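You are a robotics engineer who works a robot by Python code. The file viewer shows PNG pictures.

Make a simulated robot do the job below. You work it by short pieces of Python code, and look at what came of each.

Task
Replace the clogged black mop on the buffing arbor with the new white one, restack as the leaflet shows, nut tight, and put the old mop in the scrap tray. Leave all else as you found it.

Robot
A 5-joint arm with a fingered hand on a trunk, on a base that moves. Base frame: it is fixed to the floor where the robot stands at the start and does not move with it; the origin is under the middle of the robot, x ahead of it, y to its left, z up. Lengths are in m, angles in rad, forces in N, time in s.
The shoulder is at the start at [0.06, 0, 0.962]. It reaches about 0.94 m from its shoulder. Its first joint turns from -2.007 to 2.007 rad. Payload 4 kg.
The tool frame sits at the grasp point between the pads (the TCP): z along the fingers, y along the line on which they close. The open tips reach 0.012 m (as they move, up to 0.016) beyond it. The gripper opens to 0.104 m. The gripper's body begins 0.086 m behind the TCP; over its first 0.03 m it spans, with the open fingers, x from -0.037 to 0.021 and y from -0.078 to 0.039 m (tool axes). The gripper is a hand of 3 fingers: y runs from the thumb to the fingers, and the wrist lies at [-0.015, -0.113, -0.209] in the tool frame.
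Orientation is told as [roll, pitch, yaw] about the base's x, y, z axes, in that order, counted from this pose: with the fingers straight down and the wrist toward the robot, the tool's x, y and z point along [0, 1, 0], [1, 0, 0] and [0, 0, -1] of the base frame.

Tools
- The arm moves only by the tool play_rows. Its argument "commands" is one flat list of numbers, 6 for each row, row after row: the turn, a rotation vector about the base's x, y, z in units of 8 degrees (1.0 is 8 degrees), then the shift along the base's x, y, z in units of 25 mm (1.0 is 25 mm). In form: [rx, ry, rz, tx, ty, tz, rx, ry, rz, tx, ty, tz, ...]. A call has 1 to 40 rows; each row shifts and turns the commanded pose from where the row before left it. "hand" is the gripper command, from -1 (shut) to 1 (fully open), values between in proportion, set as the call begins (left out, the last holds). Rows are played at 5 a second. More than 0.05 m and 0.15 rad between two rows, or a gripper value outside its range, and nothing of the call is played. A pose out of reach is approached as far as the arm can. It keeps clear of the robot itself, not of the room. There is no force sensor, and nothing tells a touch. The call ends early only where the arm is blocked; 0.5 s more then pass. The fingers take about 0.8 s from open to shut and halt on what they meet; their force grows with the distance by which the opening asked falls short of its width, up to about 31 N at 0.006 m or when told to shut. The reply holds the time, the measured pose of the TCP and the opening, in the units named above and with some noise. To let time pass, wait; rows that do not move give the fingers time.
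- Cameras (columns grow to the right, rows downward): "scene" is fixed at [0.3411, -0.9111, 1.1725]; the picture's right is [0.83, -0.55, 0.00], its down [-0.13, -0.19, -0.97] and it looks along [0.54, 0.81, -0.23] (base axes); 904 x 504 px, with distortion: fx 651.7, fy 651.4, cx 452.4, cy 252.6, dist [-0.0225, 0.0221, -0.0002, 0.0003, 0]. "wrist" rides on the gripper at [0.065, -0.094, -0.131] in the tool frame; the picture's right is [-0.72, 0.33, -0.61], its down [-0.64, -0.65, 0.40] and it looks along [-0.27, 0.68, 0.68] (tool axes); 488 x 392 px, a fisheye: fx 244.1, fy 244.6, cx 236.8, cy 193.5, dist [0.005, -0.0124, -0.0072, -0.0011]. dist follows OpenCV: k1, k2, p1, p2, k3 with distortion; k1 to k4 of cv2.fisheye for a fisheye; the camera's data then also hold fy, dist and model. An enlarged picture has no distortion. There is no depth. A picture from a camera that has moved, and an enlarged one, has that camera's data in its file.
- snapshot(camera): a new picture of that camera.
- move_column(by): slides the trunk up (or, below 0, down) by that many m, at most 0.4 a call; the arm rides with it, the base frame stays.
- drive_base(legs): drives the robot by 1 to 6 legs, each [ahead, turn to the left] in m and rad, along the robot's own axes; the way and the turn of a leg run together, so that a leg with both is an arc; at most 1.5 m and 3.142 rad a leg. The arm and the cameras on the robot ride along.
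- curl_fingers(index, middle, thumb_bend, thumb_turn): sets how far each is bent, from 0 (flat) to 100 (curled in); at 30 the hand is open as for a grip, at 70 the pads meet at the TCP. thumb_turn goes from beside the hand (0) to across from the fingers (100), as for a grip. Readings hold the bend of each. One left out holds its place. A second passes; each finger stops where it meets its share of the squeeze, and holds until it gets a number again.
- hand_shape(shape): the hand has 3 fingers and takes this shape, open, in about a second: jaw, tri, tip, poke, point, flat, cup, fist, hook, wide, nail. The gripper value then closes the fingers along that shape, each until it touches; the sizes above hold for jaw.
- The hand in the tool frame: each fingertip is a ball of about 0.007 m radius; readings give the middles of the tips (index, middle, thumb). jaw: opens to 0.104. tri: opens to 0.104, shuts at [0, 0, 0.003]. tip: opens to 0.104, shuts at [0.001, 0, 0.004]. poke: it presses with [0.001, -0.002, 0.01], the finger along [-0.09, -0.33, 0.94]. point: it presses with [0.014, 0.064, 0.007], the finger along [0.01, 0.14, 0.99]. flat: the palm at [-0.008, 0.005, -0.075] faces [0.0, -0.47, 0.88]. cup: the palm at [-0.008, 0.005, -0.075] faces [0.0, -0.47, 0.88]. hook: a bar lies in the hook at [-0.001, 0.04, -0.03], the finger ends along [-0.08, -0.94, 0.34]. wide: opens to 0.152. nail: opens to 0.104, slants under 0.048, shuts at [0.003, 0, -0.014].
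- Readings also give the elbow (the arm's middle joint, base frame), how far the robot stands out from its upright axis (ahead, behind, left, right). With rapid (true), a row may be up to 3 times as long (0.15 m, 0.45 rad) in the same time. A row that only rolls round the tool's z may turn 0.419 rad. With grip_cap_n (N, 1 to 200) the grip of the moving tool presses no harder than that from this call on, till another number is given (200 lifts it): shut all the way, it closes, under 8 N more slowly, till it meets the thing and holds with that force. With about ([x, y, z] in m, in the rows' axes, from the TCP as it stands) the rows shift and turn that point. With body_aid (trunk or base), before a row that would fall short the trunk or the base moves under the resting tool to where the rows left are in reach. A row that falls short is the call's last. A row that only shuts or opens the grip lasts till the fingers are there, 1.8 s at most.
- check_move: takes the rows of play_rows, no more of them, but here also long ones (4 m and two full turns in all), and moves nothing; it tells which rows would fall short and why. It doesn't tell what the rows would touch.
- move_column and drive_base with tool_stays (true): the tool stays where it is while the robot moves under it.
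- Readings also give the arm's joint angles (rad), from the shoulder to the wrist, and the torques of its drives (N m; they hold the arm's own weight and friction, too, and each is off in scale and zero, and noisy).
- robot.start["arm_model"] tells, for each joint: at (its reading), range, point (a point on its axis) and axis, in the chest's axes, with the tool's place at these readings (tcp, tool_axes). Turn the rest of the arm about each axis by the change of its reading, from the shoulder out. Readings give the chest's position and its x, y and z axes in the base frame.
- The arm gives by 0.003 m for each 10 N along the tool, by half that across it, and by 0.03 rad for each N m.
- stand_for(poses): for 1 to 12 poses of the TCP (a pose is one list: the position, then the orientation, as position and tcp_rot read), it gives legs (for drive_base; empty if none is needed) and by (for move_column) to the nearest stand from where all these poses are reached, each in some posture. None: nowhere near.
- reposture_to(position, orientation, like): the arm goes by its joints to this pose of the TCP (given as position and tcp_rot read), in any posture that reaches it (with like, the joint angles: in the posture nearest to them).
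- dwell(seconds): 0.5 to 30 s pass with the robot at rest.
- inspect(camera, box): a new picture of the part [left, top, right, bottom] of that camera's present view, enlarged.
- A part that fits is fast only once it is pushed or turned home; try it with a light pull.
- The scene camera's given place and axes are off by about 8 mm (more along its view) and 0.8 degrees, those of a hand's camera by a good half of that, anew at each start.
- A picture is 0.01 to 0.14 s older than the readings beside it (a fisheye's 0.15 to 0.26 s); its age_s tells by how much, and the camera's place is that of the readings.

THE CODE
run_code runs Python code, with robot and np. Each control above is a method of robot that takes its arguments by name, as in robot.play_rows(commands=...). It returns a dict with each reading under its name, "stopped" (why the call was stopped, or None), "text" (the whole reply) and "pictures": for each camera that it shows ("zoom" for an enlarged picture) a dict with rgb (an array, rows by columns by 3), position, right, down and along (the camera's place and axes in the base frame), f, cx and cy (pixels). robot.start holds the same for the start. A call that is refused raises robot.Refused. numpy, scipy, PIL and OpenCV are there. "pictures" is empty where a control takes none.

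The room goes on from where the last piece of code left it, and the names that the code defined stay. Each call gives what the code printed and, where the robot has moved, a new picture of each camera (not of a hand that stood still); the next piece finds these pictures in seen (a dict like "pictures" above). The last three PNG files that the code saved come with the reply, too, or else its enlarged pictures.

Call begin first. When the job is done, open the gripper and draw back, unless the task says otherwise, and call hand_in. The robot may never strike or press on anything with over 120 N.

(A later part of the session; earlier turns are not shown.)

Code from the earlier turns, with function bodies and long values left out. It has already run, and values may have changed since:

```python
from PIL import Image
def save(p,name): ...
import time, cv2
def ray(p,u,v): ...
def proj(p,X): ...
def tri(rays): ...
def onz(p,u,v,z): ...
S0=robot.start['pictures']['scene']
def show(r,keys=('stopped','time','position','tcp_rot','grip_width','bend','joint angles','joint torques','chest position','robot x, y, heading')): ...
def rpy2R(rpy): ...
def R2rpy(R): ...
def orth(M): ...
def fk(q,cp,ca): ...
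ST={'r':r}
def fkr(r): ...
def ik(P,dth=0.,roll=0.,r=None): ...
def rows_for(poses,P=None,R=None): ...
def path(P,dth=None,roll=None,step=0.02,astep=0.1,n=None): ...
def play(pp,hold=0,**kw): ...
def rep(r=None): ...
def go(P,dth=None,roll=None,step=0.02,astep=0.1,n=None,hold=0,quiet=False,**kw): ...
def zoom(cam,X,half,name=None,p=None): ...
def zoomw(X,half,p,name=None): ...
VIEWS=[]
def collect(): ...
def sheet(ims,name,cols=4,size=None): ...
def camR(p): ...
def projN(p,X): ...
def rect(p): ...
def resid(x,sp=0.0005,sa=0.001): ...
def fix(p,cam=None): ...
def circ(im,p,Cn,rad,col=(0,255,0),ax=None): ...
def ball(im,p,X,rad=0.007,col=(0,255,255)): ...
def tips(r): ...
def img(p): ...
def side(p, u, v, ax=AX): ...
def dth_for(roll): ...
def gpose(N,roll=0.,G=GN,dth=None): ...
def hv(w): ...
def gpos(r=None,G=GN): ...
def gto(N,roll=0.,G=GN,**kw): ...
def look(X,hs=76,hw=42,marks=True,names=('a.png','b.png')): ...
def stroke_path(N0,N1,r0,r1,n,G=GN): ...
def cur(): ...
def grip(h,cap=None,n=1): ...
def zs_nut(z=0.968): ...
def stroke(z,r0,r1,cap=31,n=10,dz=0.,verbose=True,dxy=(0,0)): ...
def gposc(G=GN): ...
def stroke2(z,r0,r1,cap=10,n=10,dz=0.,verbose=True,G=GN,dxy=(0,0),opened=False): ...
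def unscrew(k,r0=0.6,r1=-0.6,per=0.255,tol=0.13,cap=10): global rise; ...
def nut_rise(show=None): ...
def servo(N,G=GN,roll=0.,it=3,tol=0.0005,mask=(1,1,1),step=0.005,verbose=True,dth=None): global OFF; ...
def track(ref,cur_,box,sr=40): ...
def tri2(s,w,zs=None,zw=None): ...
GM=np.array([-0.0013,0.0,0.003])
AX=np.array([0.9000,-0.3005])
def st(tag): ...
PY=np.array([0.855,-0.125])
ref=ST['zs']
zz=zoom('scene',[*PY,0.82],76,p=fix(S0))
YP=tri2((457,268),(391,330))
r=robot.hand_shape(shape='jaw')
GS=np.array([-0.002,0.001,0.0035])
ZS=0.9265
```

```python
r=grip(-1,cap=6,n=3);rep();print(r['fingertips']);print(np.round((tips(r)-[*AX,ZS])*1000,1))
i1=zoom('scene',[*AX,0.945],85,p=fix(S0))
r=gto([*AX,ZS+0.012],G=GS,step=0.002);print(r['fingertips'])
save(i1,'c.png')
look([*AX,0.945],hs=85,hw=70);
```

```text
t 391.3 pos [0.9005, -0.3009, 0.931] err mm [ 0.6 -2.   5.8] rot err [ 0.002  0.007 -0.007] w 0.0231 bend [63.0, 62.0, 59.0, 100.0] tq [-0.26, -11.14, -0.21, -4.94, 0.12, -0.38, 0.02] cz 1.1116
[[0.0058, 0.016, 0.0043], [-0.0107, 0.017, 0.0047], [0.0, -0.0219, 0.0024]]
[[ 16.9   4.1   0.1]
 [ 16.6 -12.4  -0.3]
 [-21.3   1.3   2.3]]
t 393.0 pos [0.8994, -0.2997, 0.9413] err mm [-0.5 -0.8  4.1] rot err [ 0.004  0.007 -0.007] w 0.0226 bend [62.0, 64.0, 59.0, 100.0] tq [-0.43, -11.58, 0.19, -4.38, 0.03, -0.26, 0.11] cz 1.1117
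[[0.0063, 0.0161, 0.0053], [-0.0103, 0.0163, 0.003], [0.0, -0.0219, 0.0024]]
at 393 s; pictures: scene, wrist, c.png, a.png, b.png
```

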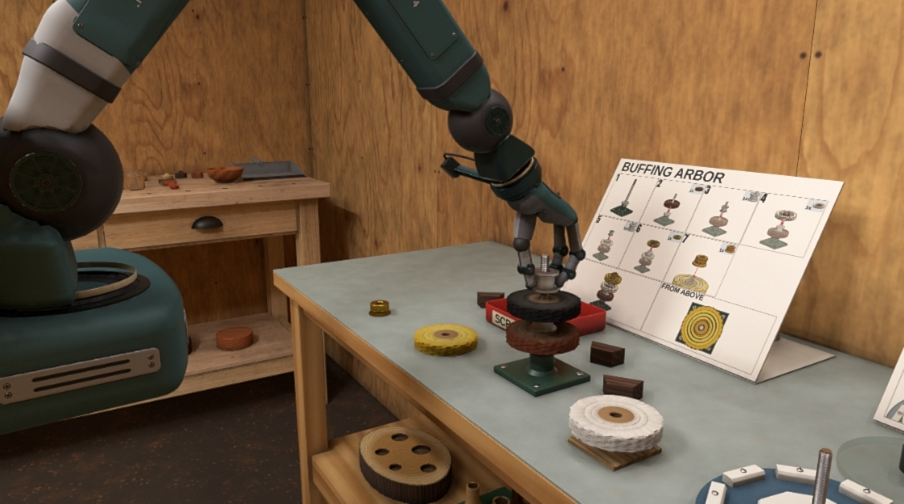

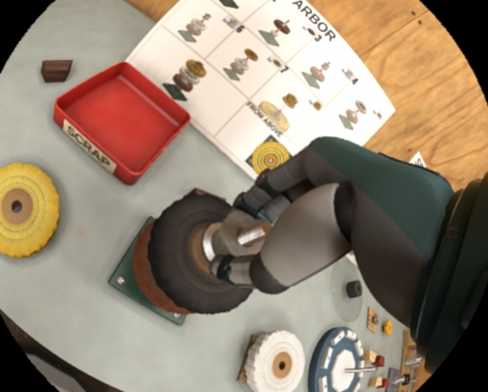

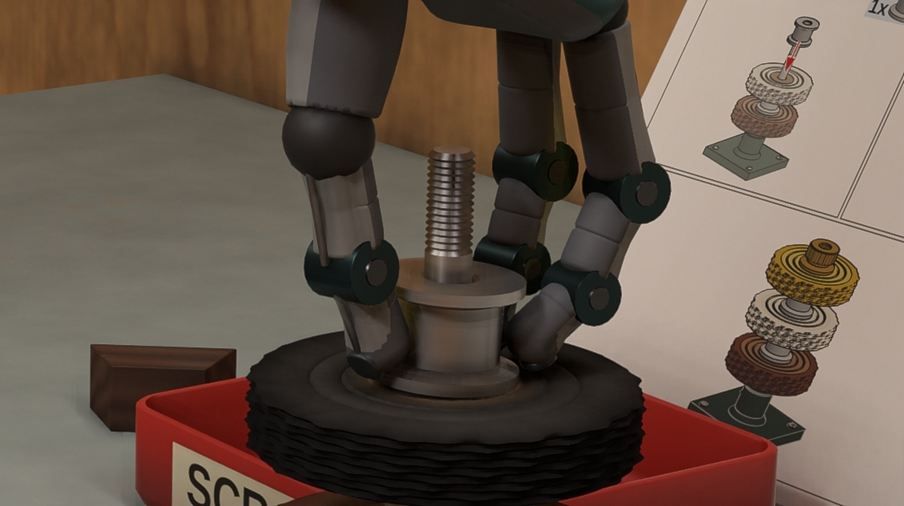

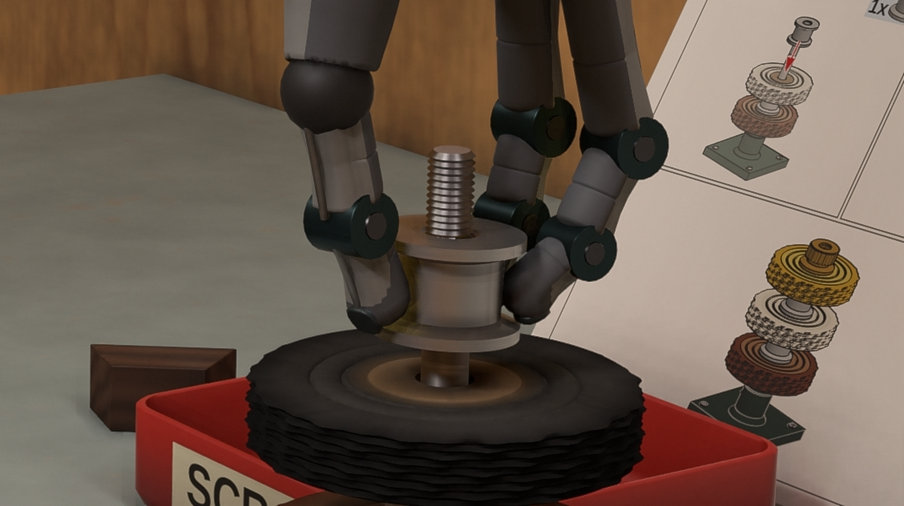

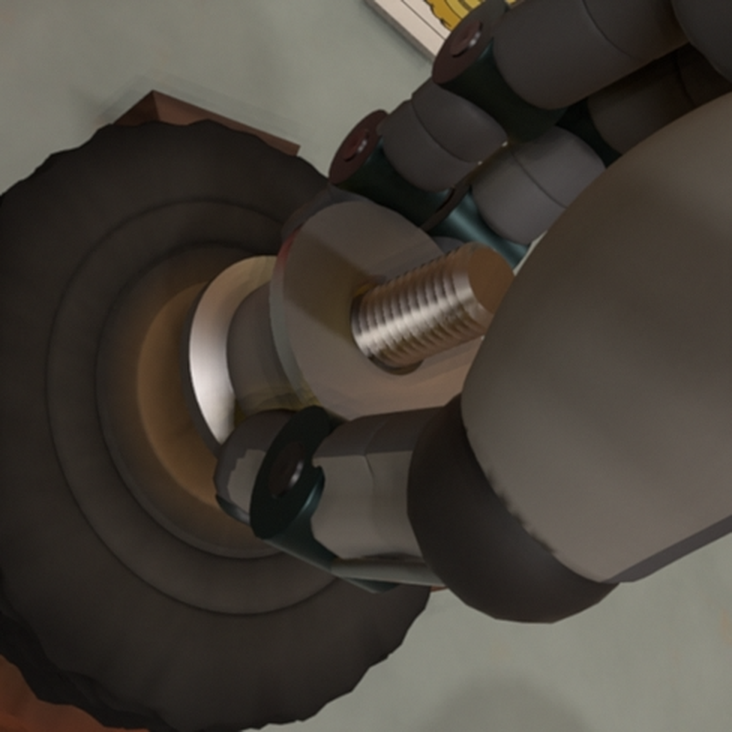

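```python
r=gto([*AX,ZS+0.04],G=GS,step=0.003)
r=gto([*AX,ZS+0.072],G=GS,step=0.003);print(r['fingertips'])
look([*AX,0.99],hs=76,hw=50);print(gpos(G=GS))
```

```text
t 395.4 pos [0.9014, -0.2989, 0.9683] err mm [1.5 0.  3.1] rot err [ 0.004  0.006 -0.005] w 0.0213 bend [62.0, 64.0, 60.0, 100.0] tq [-0.08, -11.15, -0.17, -6.28, 0.09, -0.5, 0.23] cz 1.1117
t 397.9 pos [0.8996, -0.3008, 1.0018] err mm [-0.3 -1.9  4.6] rot err [ 0.004  0.007 -0.007] w 0.0213 bend [62.0, 64.0, 59.0, 100.0] tq [-0.53, -11.04, 0.32, -7.16, 0.06, -0.58, 0.13] cz 1.1117
[[0.0063, 0.0161, 0.0053], [-0.0103, 0.0163, 0.003], [0.0, -0.0219, 0.0024]]
[ 0.9004 -0.3029  0.9983]
at 398 s; pictures: scene, wrist, a.png, b.png
```

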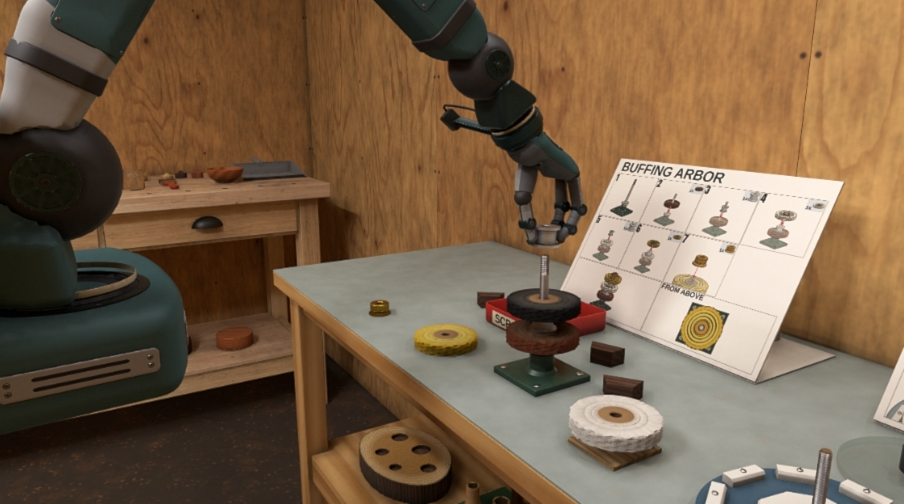

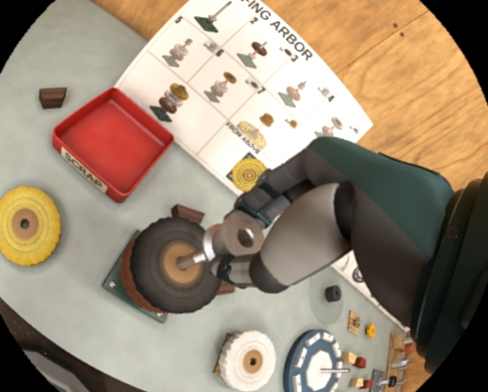

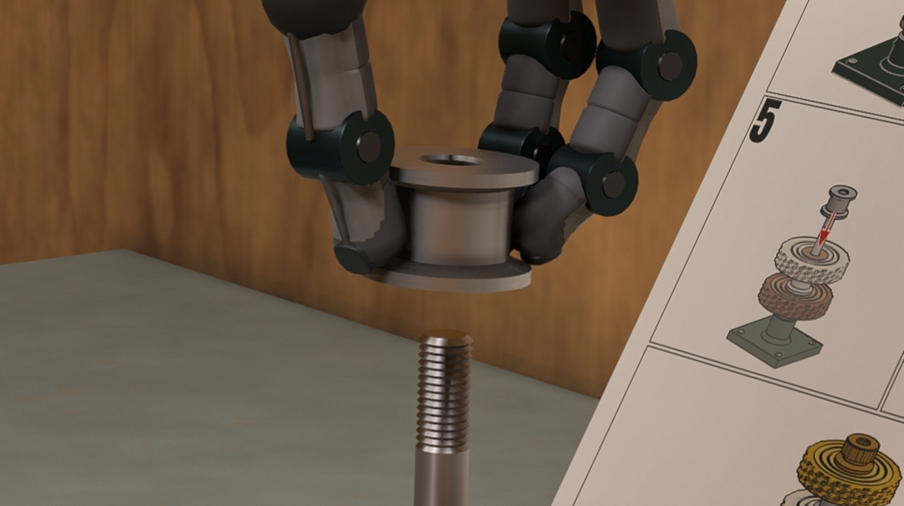

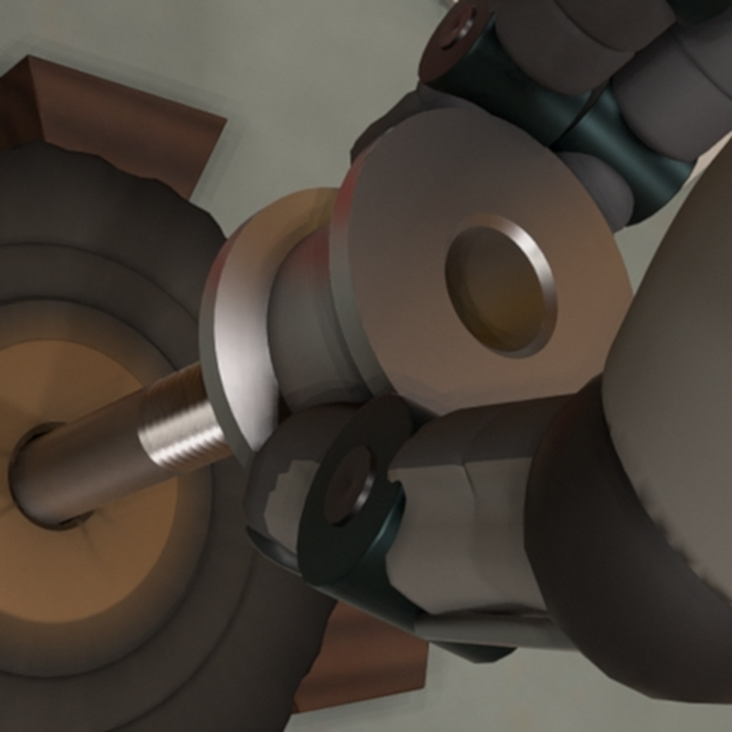

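```python
X,e=tri2((451,158),(501,286));print(X,e,rpy2R(ST['r']['tcp_rot']).T@(X-ST['r']['position']))
PS=np.array([0.845,-0.012])
gto([*AX,1.015],G=GS,step=0.01)
gto([*PS,1.01],G=GS,step=0.02)
gto([*PS,0.84],G=GS,step=0.015)
gto([*PS,0.818],G=GS,step=0.005)
ref=zoom('scene',[*PS,0.815],76,'a.png',p=fix(S0));u,v=proj(fix(ref),[*PS,0.815]);bx=(int(u-10),int(v-40),int(u+45),int(v+45))
for z in (0.815,0.8135,0.812):
    gto([*PS,z],G=GS,step=0.002,quiet=True);zz=zoom('scene',[*PS,0.815],76,'c.png',p=fix(S0));print(z,gpos(G=GS),track(ref,zz,bx),ST['r']['joint torques'])
```

```text
[ 0.8994 -0.3003  1.0118] 0.1 [ 0.0006 -0.0003 -0.01  ]
t 398.7 pos [0.8995, -0.2984, 1.0189] err mm [-0.4  0.5  5.2] rot err [ 0.004  0.007 -0.007] w 0.0212 bend [62.0, 64.0, 60.0, 100.0] tq [0.73, -10.8, 0.55, -6.98, 0.03, -0.6, 0.09] cz 1.1117
t 402.1 pos [0.845, -0.0119, 1.0124] err mm [ 1.  -0.7  3.7] rot err [ 0.004 -0.    -0.007] w 0.0204 bend [63.0, 64.0, 60.0, 100.0] tq [-0.65, -11.43, 0.37, -5.24, 0.11, -0.72, 0.09] cz 1.1117
t 404.9 pos [0.8455, -0.0113, 0.8415] err mm [ 1.5 -0.1  2.8] rot err [ 0.004  0.001 -0.006] w 0.0204 bend [63.0, 64.0, 60.0, 100.0] tq [-0.01, -14.07, 0.64, -4.26, 0.08, -0.69, 0.05] cz 1.1117
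t 406.3 pos [0.8438, -0.0107, 0.8194] err mm [-0.2  0.5  2.7] rot err [ 0.004  0.001 -0.006] w 0.0204 bend [63.0, 64.0, 60.0, 100.0] tq [-0.43, -13.32, 0.3, -4.67, 0.02, -0.6, 0.08] cz 1.1117
0.815 [ 0.8455 -0.0119  0.8141] (3, 10, 0.99) [-0.06, -13.92, 0.12, -4.43, 0.01, -0.7, 0.13]
0.8135 [ 0.8464 -0.011   0.8121] (0, 16, 0.98) [-0.15, -13.82, 0.44, -3.78, 0.11, -0.73, 0.18]
0.812 [ 0.846  -0.0124  0.8126] (2, 17, 0.99) [0.45, -13.76, 0.23, -4.01, 0.16, -0.51, 0.06]
at 408 s; pictures: scene, wrist, a.png, c.png
```

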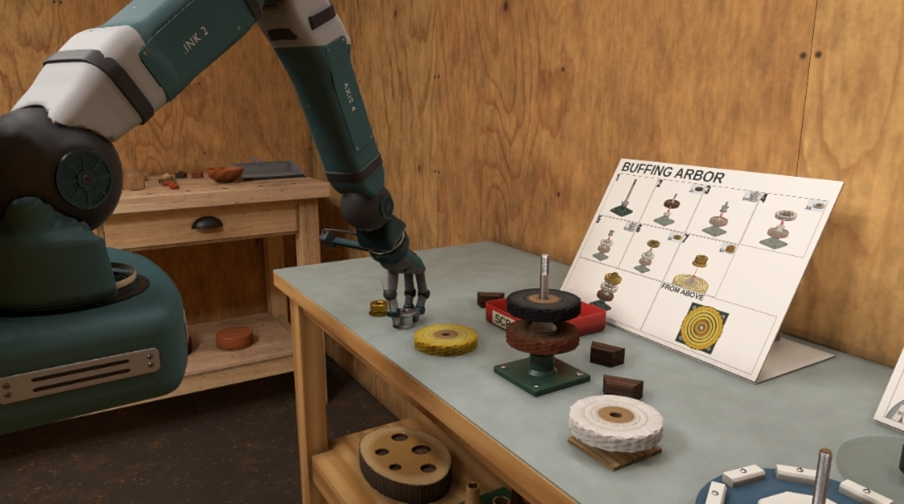

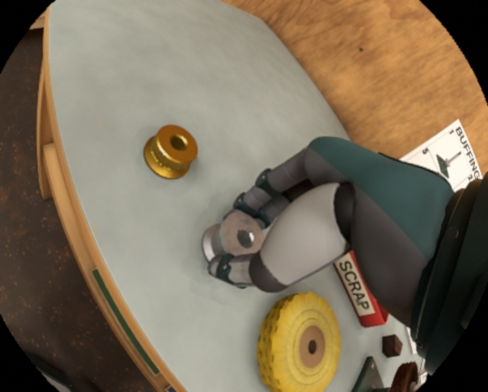

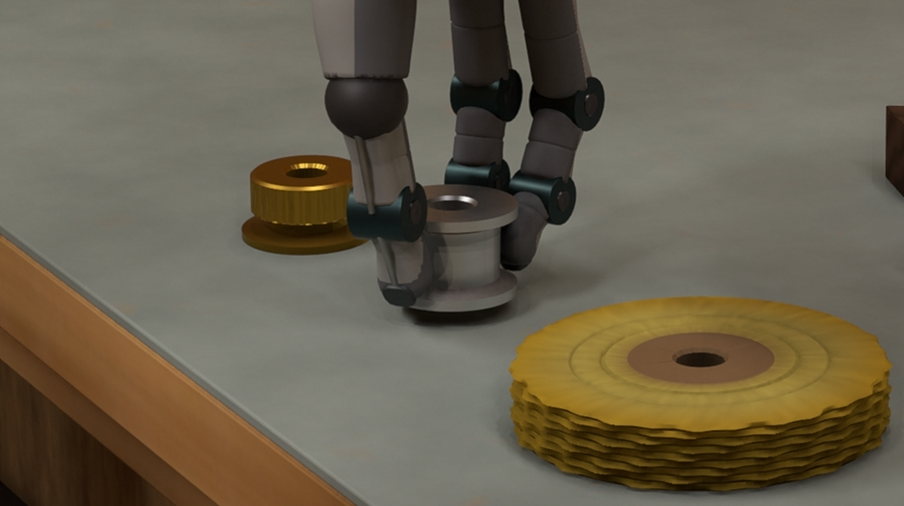

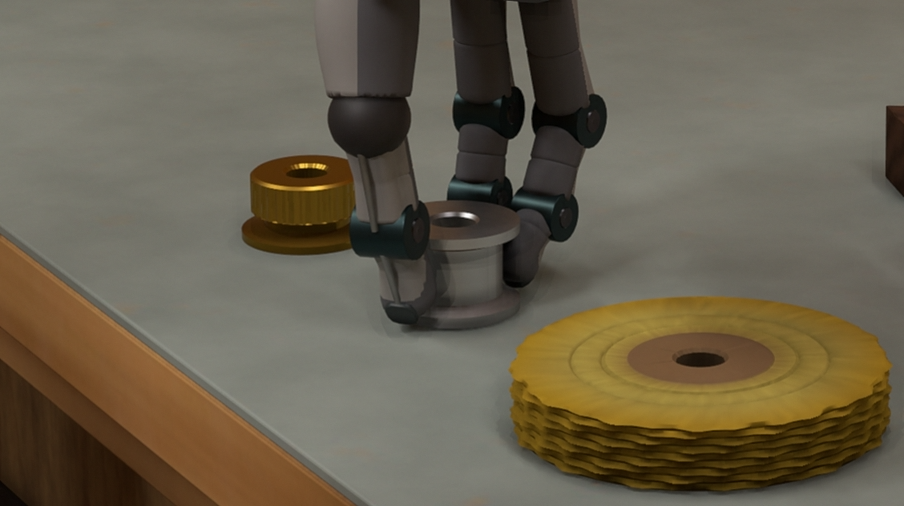

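```python
grip(hv(0.058),n=3)
gto([*PS,0.86],G=GS,step=0.008)
zs,zw=look([*PS,0.815],hs=76,hw=42,names=('a.png','b.png'));ZSP=(zs,zw)
gto([*PS,1.03],G=GS,step=0.025)
gto([*AX,1.02],G=GM,step=0.025)
r=robot.hand_shape(shape='wide');ST['r']=r
grip(0.65,n=2)
ZB=0.9035
gto([*AX,0.93],G=GM,step=0.01)
gto([*AX,0.912],G=GM,step=0.004);print(gpos(G=GM))
zz=zoom('scene',[*AX,0.95],100,'c.png',p=fix(S0))
```

```text
t 411.3 pos [0.8429, -0.0128, 0.8617] err mm [-1.1 -1.6  3. ] rot err [ 0.006  0.001 -0.006] w 0.0594 bend [48.0, 47.0, 47.0, 100.0] tq [-0.17, -13.06, -0.12, -4.89, 0.12, -0.54, 0.12] cz 1.1117
t 413.1 pos [0.8432, -0.0121, 1.0327] err mm [-0.8 -0.9  4. ] rot err [ 0.004  0.    -0.006] w 0.0594 bend [48.0, 47.0, 47.0, 100.0] tq [-0.01, -10.2, 0.26, -6.49, 0.05, -0.55, 0.09] cz 1.1116
t 415.9 pos [0.9005, -0.2988, 1.0203] err mm [-0.4  0.9  2.1] rot err [ 0.003  0.007 -0.006] w 0.0594 bend [48.0, 47.0, 47.0, 100.0] tq [0.62, -10.6, 0.14, -5.79, 0.02, -0.68, 0.04] cz 1.1117
t 421.1 pos [0.9012, -0.2991, 0.9325] err mm [0.3 0.6 4.3] rot err [ 0.004  0.006 -0.005] w 0.1259 bend [24.0, 24.0, 0.0, 100.0] tq [0.63, -11.98, -0.01, -5.55, 0.07, -0.62, 0.1] cz 1.1117
t 422.4 pos [0.9021, -0.2993, 0.9153] err mm [1.2 0.4 5.1] rot err [ 0.004  0.005 -0.005] w 0.1259 bend [24.0, 24.0, 0.0, 100.0] tq [0.1, -12.11, 0.56, -5.64, 0.13, -0.66, 0.12] cz 1.1117
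[ 0.902  -0.3006  0.9123]
at 422 s; pictures: scene, wrist, a.png, b.png, c.png
```

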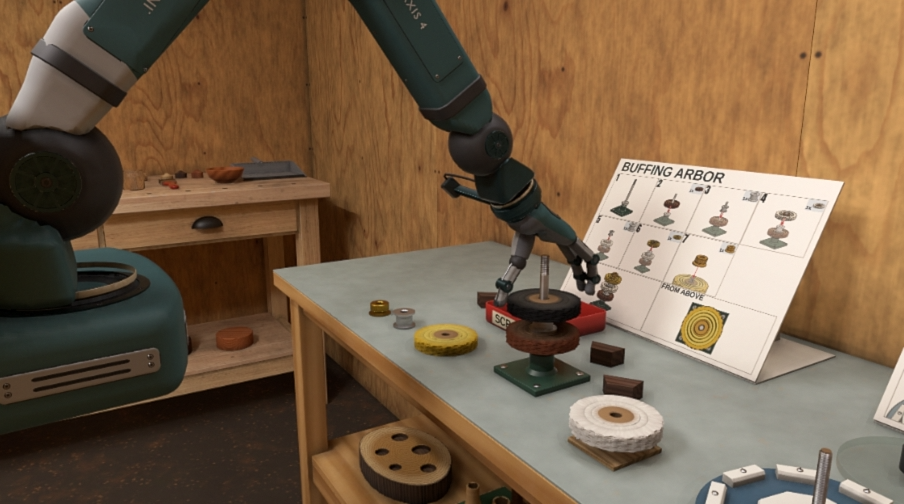

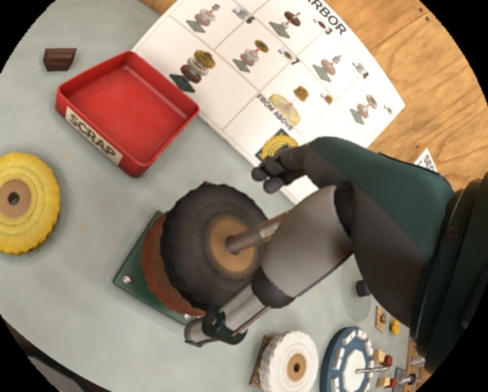

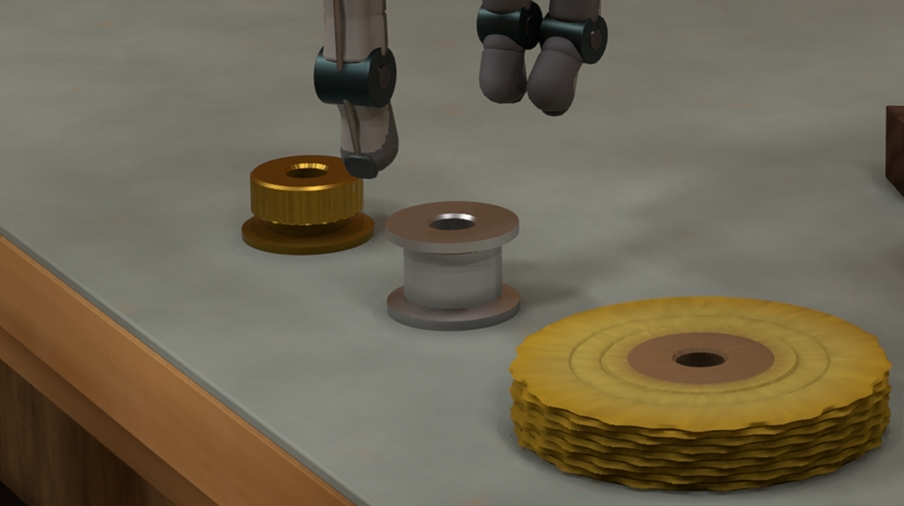

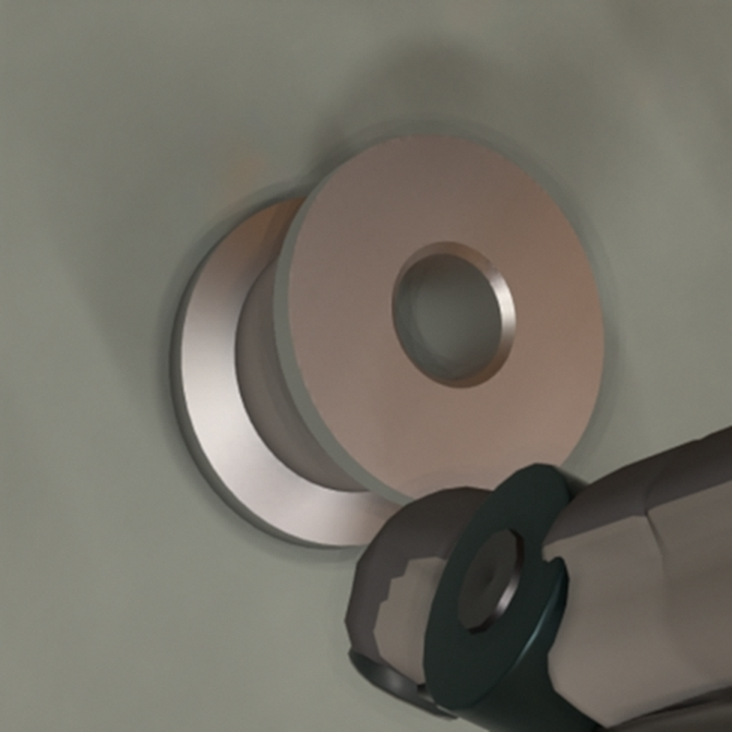

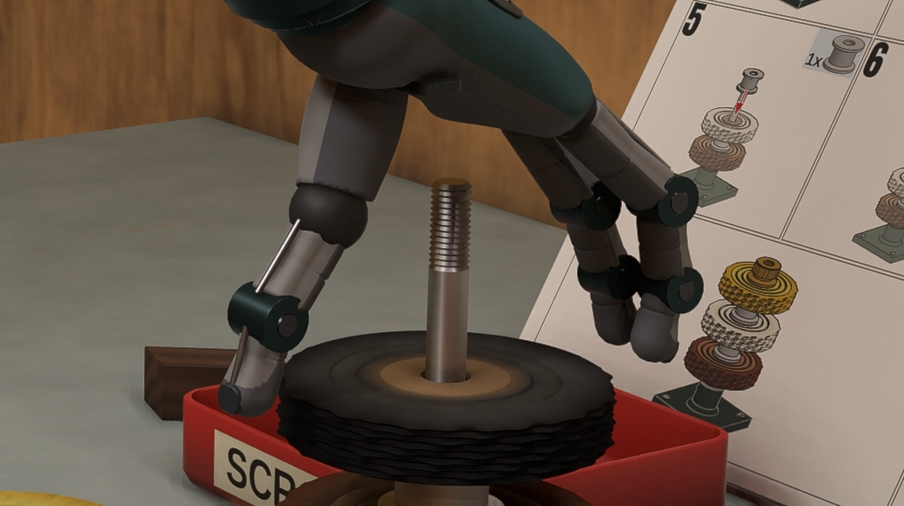

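```python
SP=tri2((452,221),(454,314),*ZSP);print(SP)
GM=np.array([-0.0013,0.001,0.003])
gto([*AX,ZB],G=GM,step=0.003)
r=grip(-1,cap=10,n=3);rep();print(r['fingertips']);print(np.round((tips(r)-[*AX,ZB])*1000,1))
zz=zoom('scene',[*AX,0.95],100,'c.png',p=fix(S0))
r=gto([*AX,ZB+0.015],G=GM,step=0.002)
look([*AX,0.95],hs=100,hw=90);
```

```text
(array([ 0.8453, -0.0129,  0.8249]), np.float64(2.3))
t 423.3 pos [0.8993, -0.2981, 0.907] err mm [-0.6  1.5  5.3] rot err [ 0.004  0.005 -0.005] w 0.1259 bend [24.0, 24.0, 0.0, 100.0] tq [-0.13, -12.12, -0.16, -4.92, 0.02, -0.57, 0.18] cz 1.1117
t 425.5 pos [0.8997, -0.2979, 0.9069] err mm [-0.2  1.7  5.2] rot err [ 0.004  0.003 -0.005] w 0.0939 bend [33.0, 34.0, 35.0, 98.0] tq [1.21, -11.38, -0.26, -4.67, 0.02, -0.45, 0.12] cz 1.1117
[[0.0061, 0.0551, 0.0042], [-0.011, 0.054, 0.004], [0.0001, -0.0554, 0.003]]
[[ 55.1   4.4  -0.9]
 [ 52.7 -12.6  -0.8]
 [-55.5   7.    0.6]]
t 427.4 pos [0.8984, -0.2999, 0.9206] err mm [-1.5 -0.3  3.9] rot err [ 0.002  0.005 -0.005] w 0.0928 bend [33.0, 34.0, 35.0, 97.0] tq [2.96, -12.46, -0.3, -6.6, 0.12, -0.96, 0.03] cz 1.1116
at 427 s; pictures: scene, wrist, c.png, a.png, b.png
```

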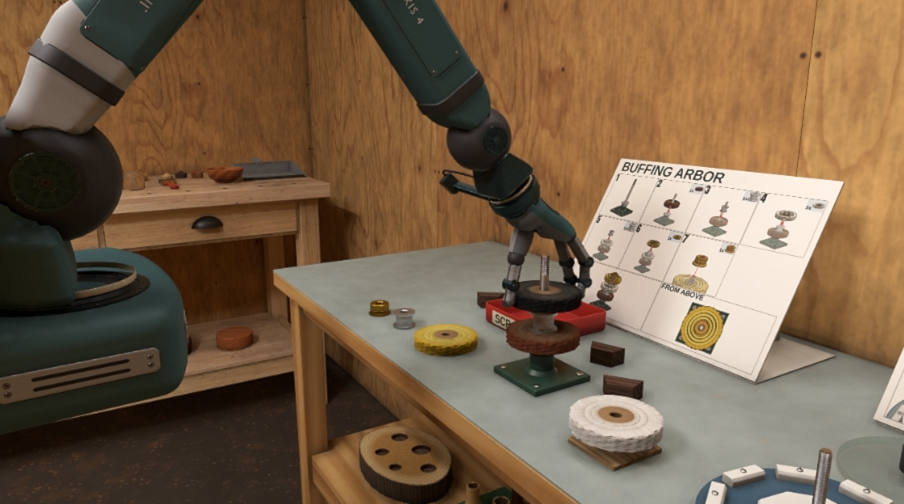

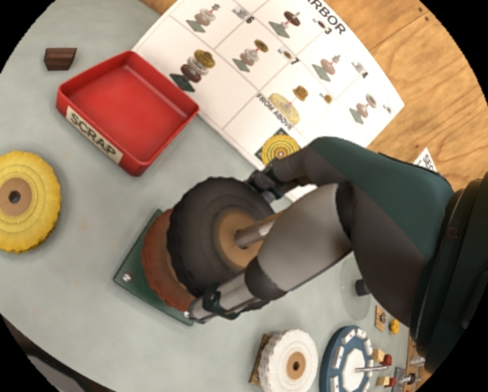

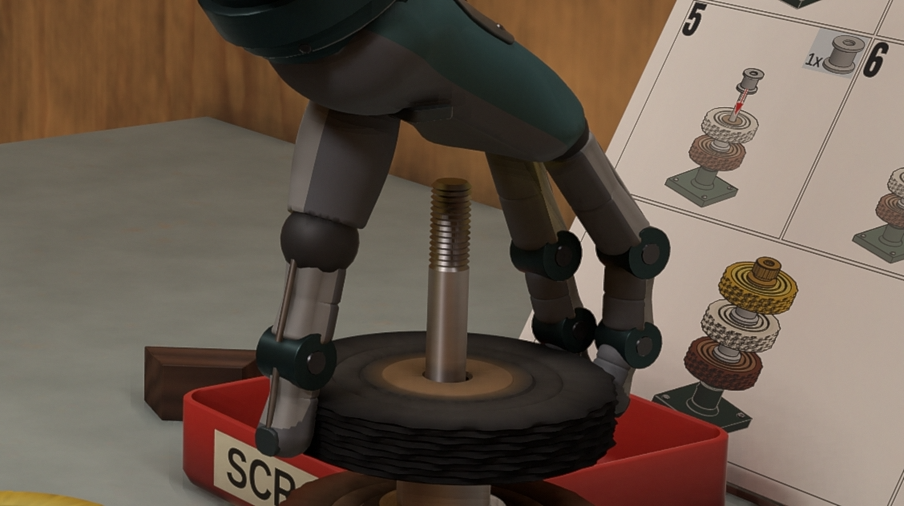

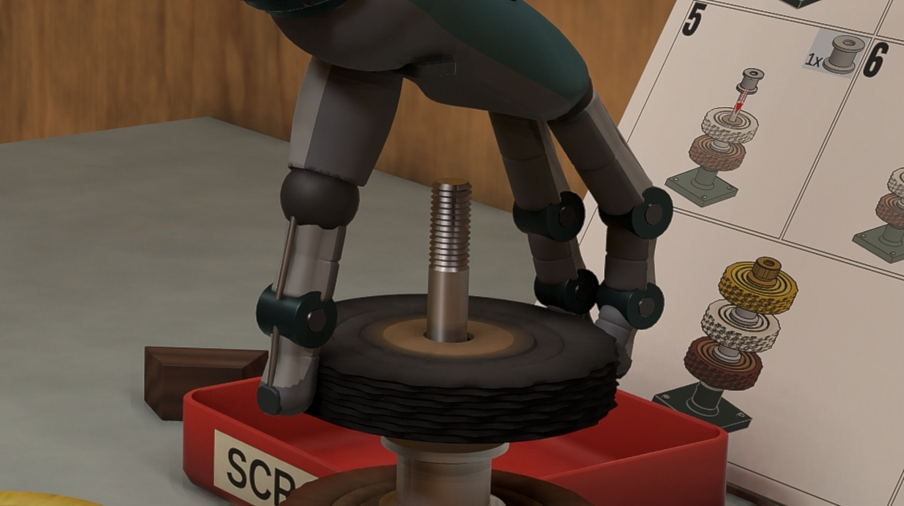

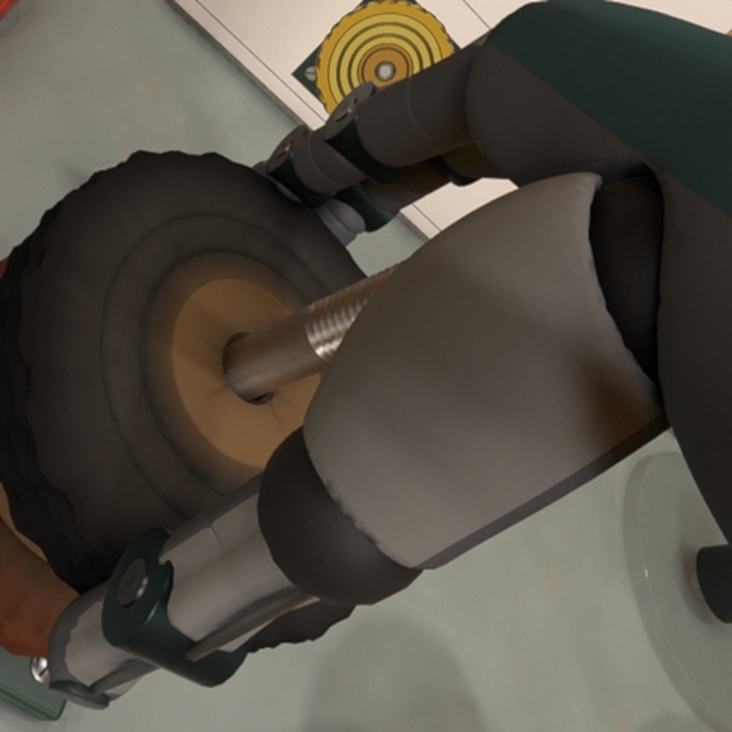

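```python
A2=AX+[0,0.0009]
for dz in (0.035,0.06,0.088):
    r=gto([*A2,ZB+dz],G=GM,step=0.003)
    if r['stopped'] or abs(r['joint torques'][0])>8: break
else:
    r=gto([*A2,1.015],G=GM,step=0.008)
p=robot.snapshot(camera='wrist')['pictures']['wrist']
ZT=zoomw([1.04,-0.145,0.815],65,fix(p));Image.fromarray(img(ZT)).resize((732,732),Image.LANCZOS).save('b.png')
ZTs=zoom('scene',[1.04,-0.145,0.815],76,'a.png',p=fix(S0))
Image.fromarray(img(VIEWS[7]['tray'])).resize((732,732),Image.LANCZOS).save('c.png')
```

```text
t 429.0 pos [0.8988, -0.2986, 0.94] err mm [-1.1  0.1  3.3] rot err [ 0.002  0.007 -0.003] w 0.0926 bend [33.0, 34.0, 36.0, 97.0] tq [1.52, -13.3, 0.21, -7.45, 0.04, -1.11, 0.13] cz 1.1117
t 431.1 pos [0.8994, -0.2984, 0.9662] err mm [-0.5  0.3  4.5] rot err [ 0.003  0.005 -0.005] w 0.0928 bend [34.0, 34.0, 35.0, 98.0] tq [0.82, -11.58, -0.58, -6.2, 0.02, -0.7, 0.17] cz 1.1117
t 433.5 pos [0.8992, -0.2974, 0.9941] err mm [-0.7  1.3  4.4] rot err [ 0.004  0.005 -0.005] w 0.0928 bend [34.0, 34.0, 35.0, 98.0] tq [-0.08, -11.11, 0.15, -6.79, 0.12, -0.48, 0.06] cz 1.1117
t 434.6 pos [0.898, -0.2991, 1.0181] err mm [-1.9 -0.4  4.9] rot err [ 0.004  0.005 -0.005] w 0.0928 bend [34.0, 34.0, 35.0, 98.0] tq [-0.02, -10.26, 0.27, -6.32, 0.12, -0.62, 0.14] cz 1.1117
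at 435 s; pictures: scene, wrist, b.png, a.png, c.png
```

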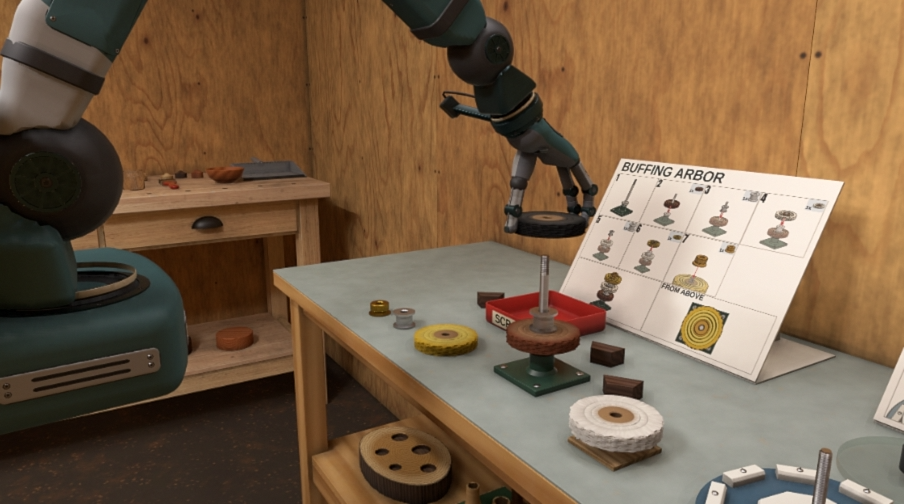

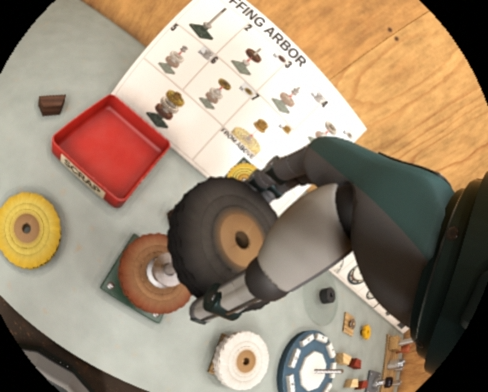

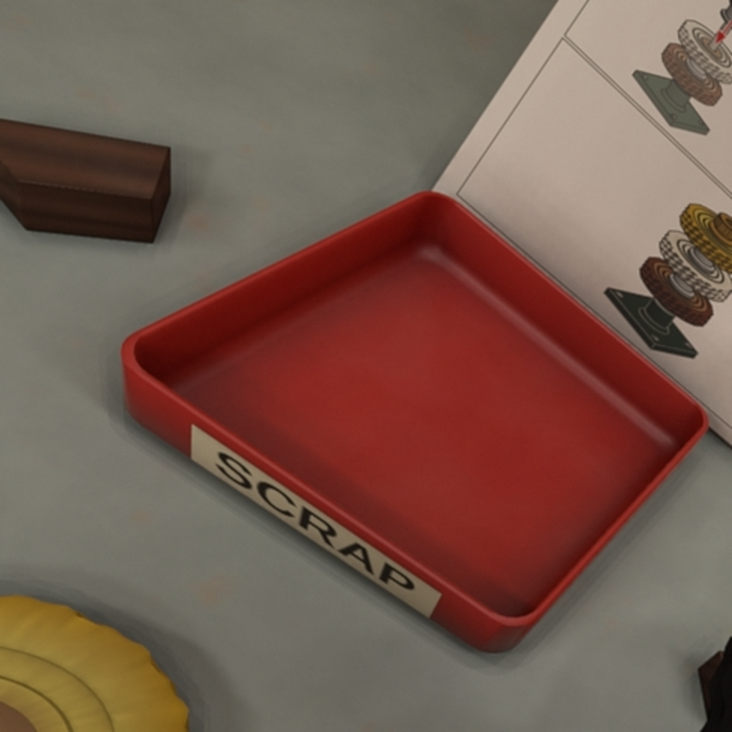

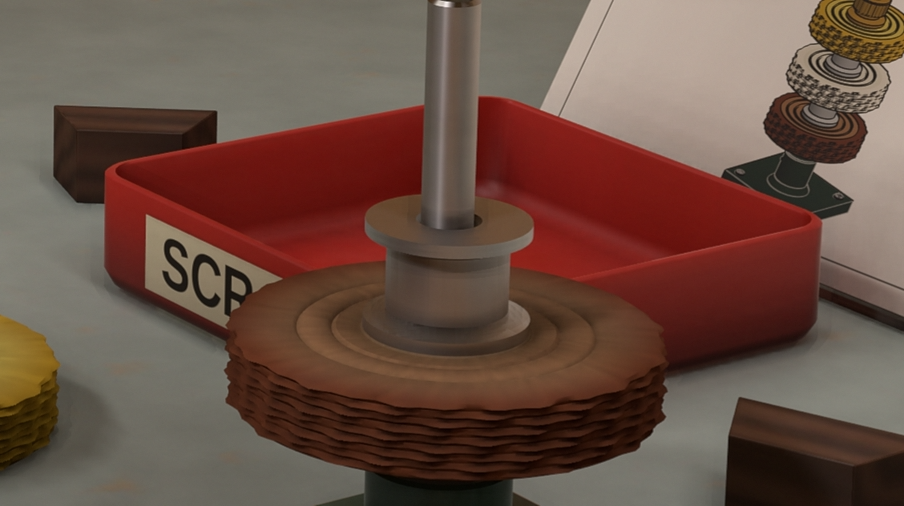

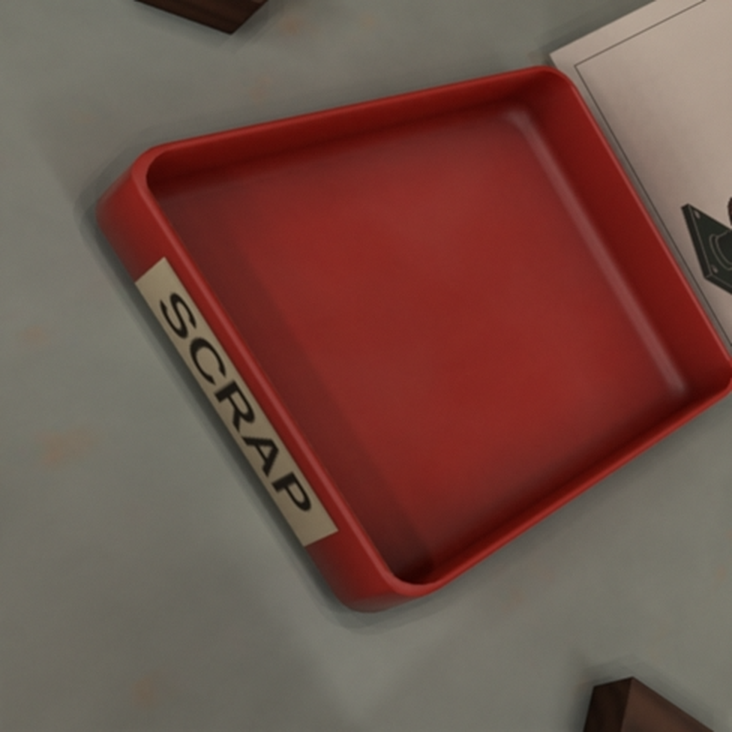

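```python
k=488/732
T7=fix(VIEWS[7]['tray']);TT=fix(ZT)
for a,b in (((126,344),(143,154)),((436,193),(556,69)),((707,422),(738,380)),((508,623),(410,594))):
    print(tri([ray(TT,a[0]*k,a[1]*k),ray(T7,b[0]*k,b[1]*k)]))
print(tri([ray(TT,126*k,344*k),ray(fix(ZTs),107,170)]),tri([ray(TT,436*k,193*k),ray(fix(ZTs),490,97)]))
def topview(p,z,x0,x1,y0,y1,res=0.0004):
    p=fix(p);xs=np.arange(x1,x0,-res);ys=np.arange(y1,y0,-res);Y,X=np.meshgrid(ys,xs)
    uv,d=projN(p,np.stack([X,Y,np.full_like(X,z)],-1))
    return cv2.remap(img(p),uv[...,0].astype('f4'),uv[...,1].astype('f4'),cv2.INTER_LINEAR)
a=topview(ZT,0.831,0.92,1.16,-0.28,-0.02);b=topview(VIEWS[7]['tray'],0.831,0.92,1.16,-0.28,-0.02)
sheet([a,b],'a.png',cols=2,size=(650,600))
```

```text
(array([ 0.972 , -0.072 ,  0.8403]), [np.float64(0.0007774900687715274), np.float64(0.0007774900687715718)])
(array([ 1.1084, -0.0784,  0.8397]), [np.float64(0.0007125467002815893), np.float64(0.0007125467002815963)])
(array([ 1.1077, -0.2201,  0.8344]), [np.float64(0.00030865500359592804), np.float64(0.0003086550035957643)])
(array([ 0.9574, -0.2113,  0.8526]), [np.float64(0.0004236563392930484), np.float64(0.0004236563392931199)])
(array([ 0.9774, -0.0667,  0.8303]), [np.float64(0.000729984926373555), np.float64(0.0007299849263736633)]) (array([ 1.1178, -0.0744,  0.831 ]), [np.float64(8.146362544952201e-05), np.float64(8.146362544957915e-05)])
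at 435 s; pictures: a.png
```

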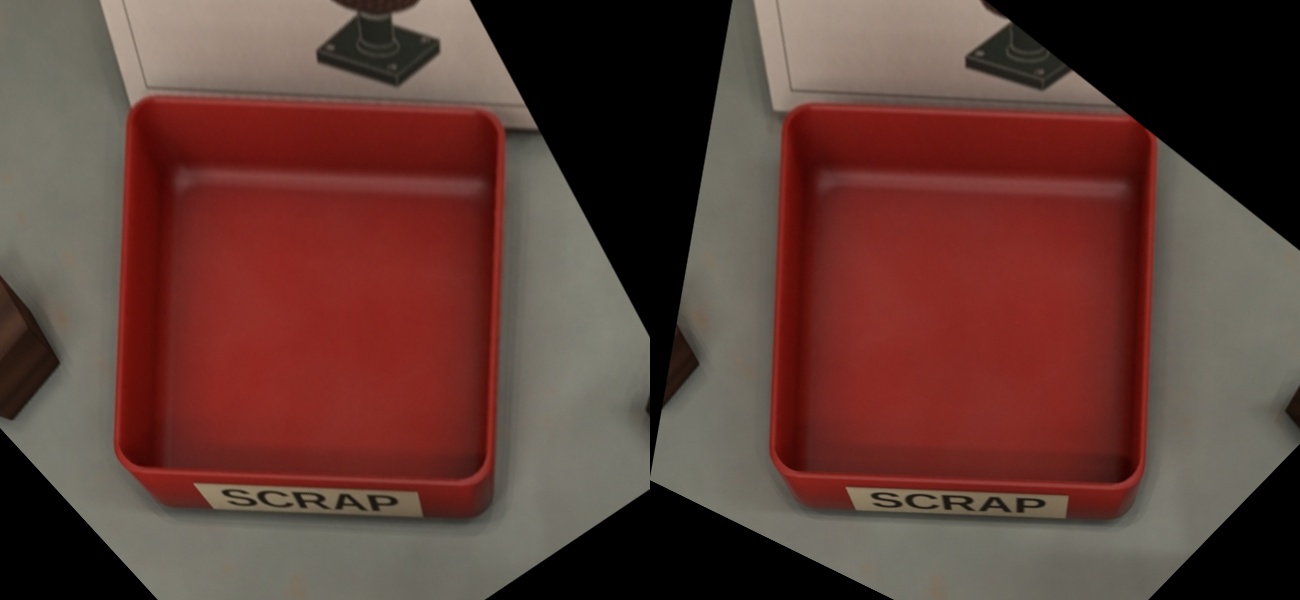

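```python
PT=np.array([1.0412,-0.145])
gto([0.95,-0.17,1.015],G=GM,step=0.015)
gto([*PT,0.92],G=GM,step=0.015)
gto([*PT,0.846],G=GM,step=0.01);print(gpos(G=GM),ST['r']['fingertips'])
look([*PT,0.84],hs=80,hw=125);
```

```text
t 437.1 pos [0.9487, -0.1702, 1.0174] err mm [-0.9 -0.8  4.2] rot err [ 0.002  0.003 -0.008] w 0.094 bend [34.0, 34.0, 34.0, 98.0] tq [-0.3, -13.19, -0.08, -6.57, 0.05, -0.77, 0.12] cz 1.1117
t 439.4 pos [1.0386, -0.1448, 0.9211] err mm [-2.2 -0.4  2.9] rot err [ 0.001  0.002 -0.004] w 0.0922 bend [34.0, 34.0, 37.0, 98.0] tq [0.46, -17.04, 0.15, -6.88, 0.1, -0.8, 0.13] cz 1.1117
t 441.3 pos [1.0406, -0.1429, 0.8493] err mm [-0.2  1.5  5.1] rot err [ 0.001  0.    -0.002] w 0.0922 bend [34.0, 34.0, 37.0, 98.0] tq [-0.21, -17.44, -0.18, -6.91, 0.07, -0.69, 0.1] cz 1.1117
[ 1.0418 -0.144   0.8463] [[0.0057, 0.0545, 0.0036], [-0.0112, 0.0539, 0.0046], [-0.0003, -0.054, 0.0024]]
at 441 s; pictures: scene, wrist, a.png, b.png
```

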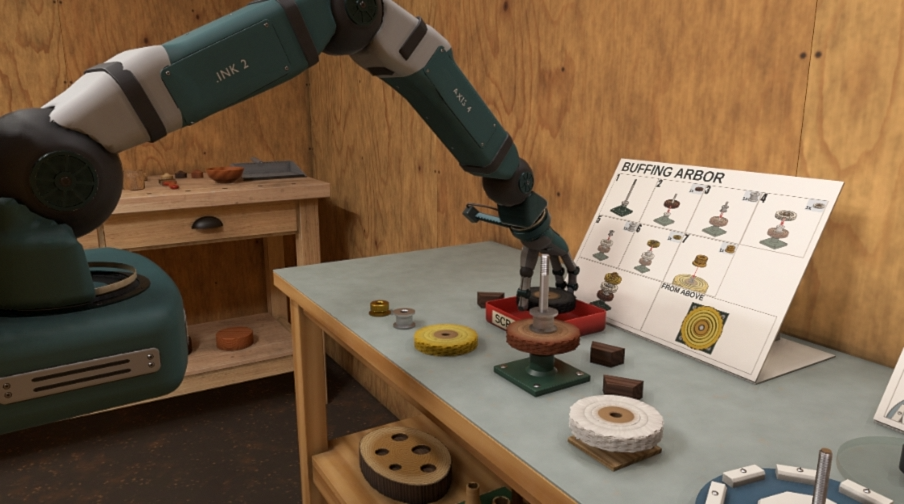

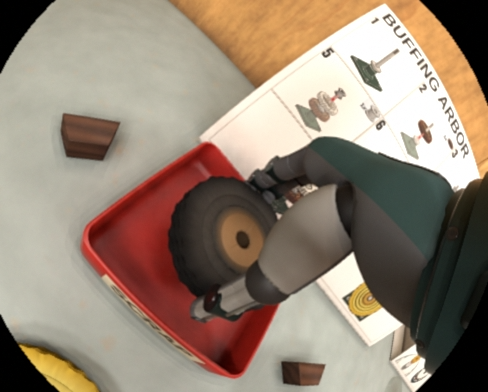

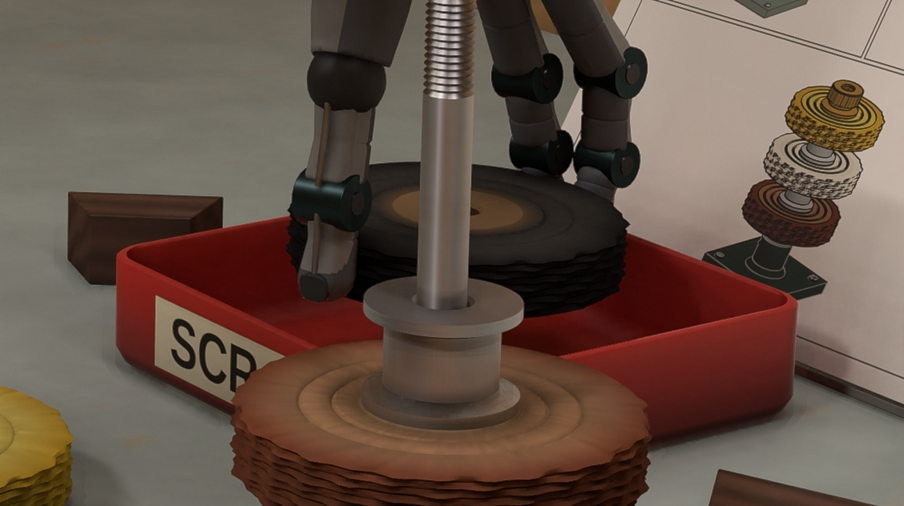

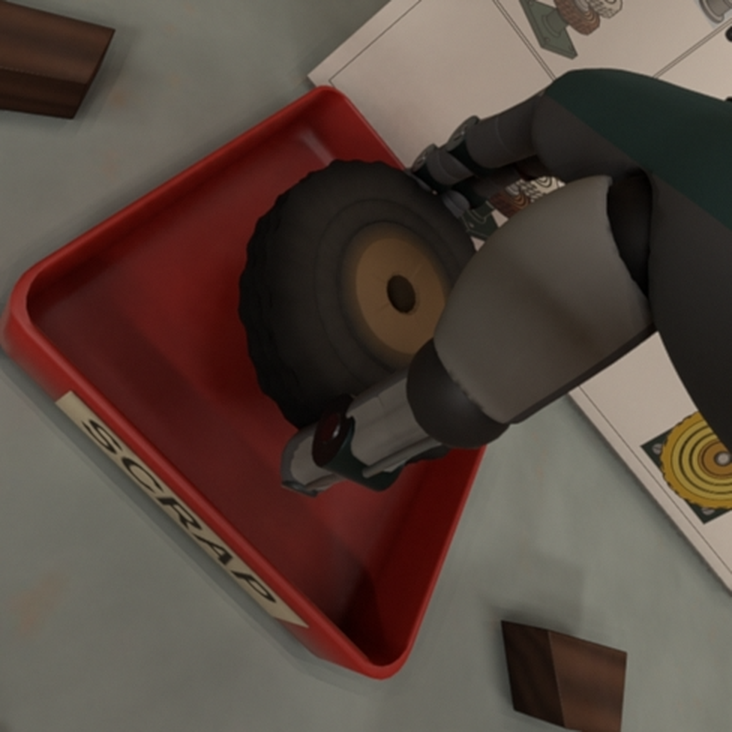

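```python
ref=ST['zs']
for z in (0.83,0.822,0.817,0.814):
    r=gto([*PT,z],G=GM,step=0.003,quiet=True);zz=zoom('scene',[*PT,0.84],80,'c.png',p=fix(S0));print(z,gpos(G=GM),'tray',track(ref,zz,(110,235,200,370),10),'hand',track(ref,zz,(305,55,385,120),120),r['joint torques'])
    if r['stopped']: break
look([*PT,0.82],hs=80,hw=125);
```

```text
0.83 [ 1.0417 -0.1463  0.831 ] tray (0, 0, 1.0) hand (3, 57, 1.0) [0.21, -18.01, 0.03, -5.8, 0.06, -0.66, 0.06]
0.822 [ 1.0408 -0.147   0.8211] tray (0, 0, 1.0) hand (2, 84, 0.96) [0.76, -17.44, 0.39, -6.89, 0.06, -0.81, 0.12]
0.817 [ 1.0413 -0.1453  0.8144] tray (0, 0, 1.0) hand (-1, 103, 0.82) [-0.42, -17.38, 0.11, -6.47, 0.07, -0.7, 0.12]
0.814 [ 1.0416 -0.1455  0.8136] tray (0, 0, 1.0) hand (-1, 110, 0.77) [0.75, -16.16, 0.2, -5.47, 0.06, -0.49, 0.11]
at 445 s; pictures: scene, wrist, c.png, a.png, b.png
```

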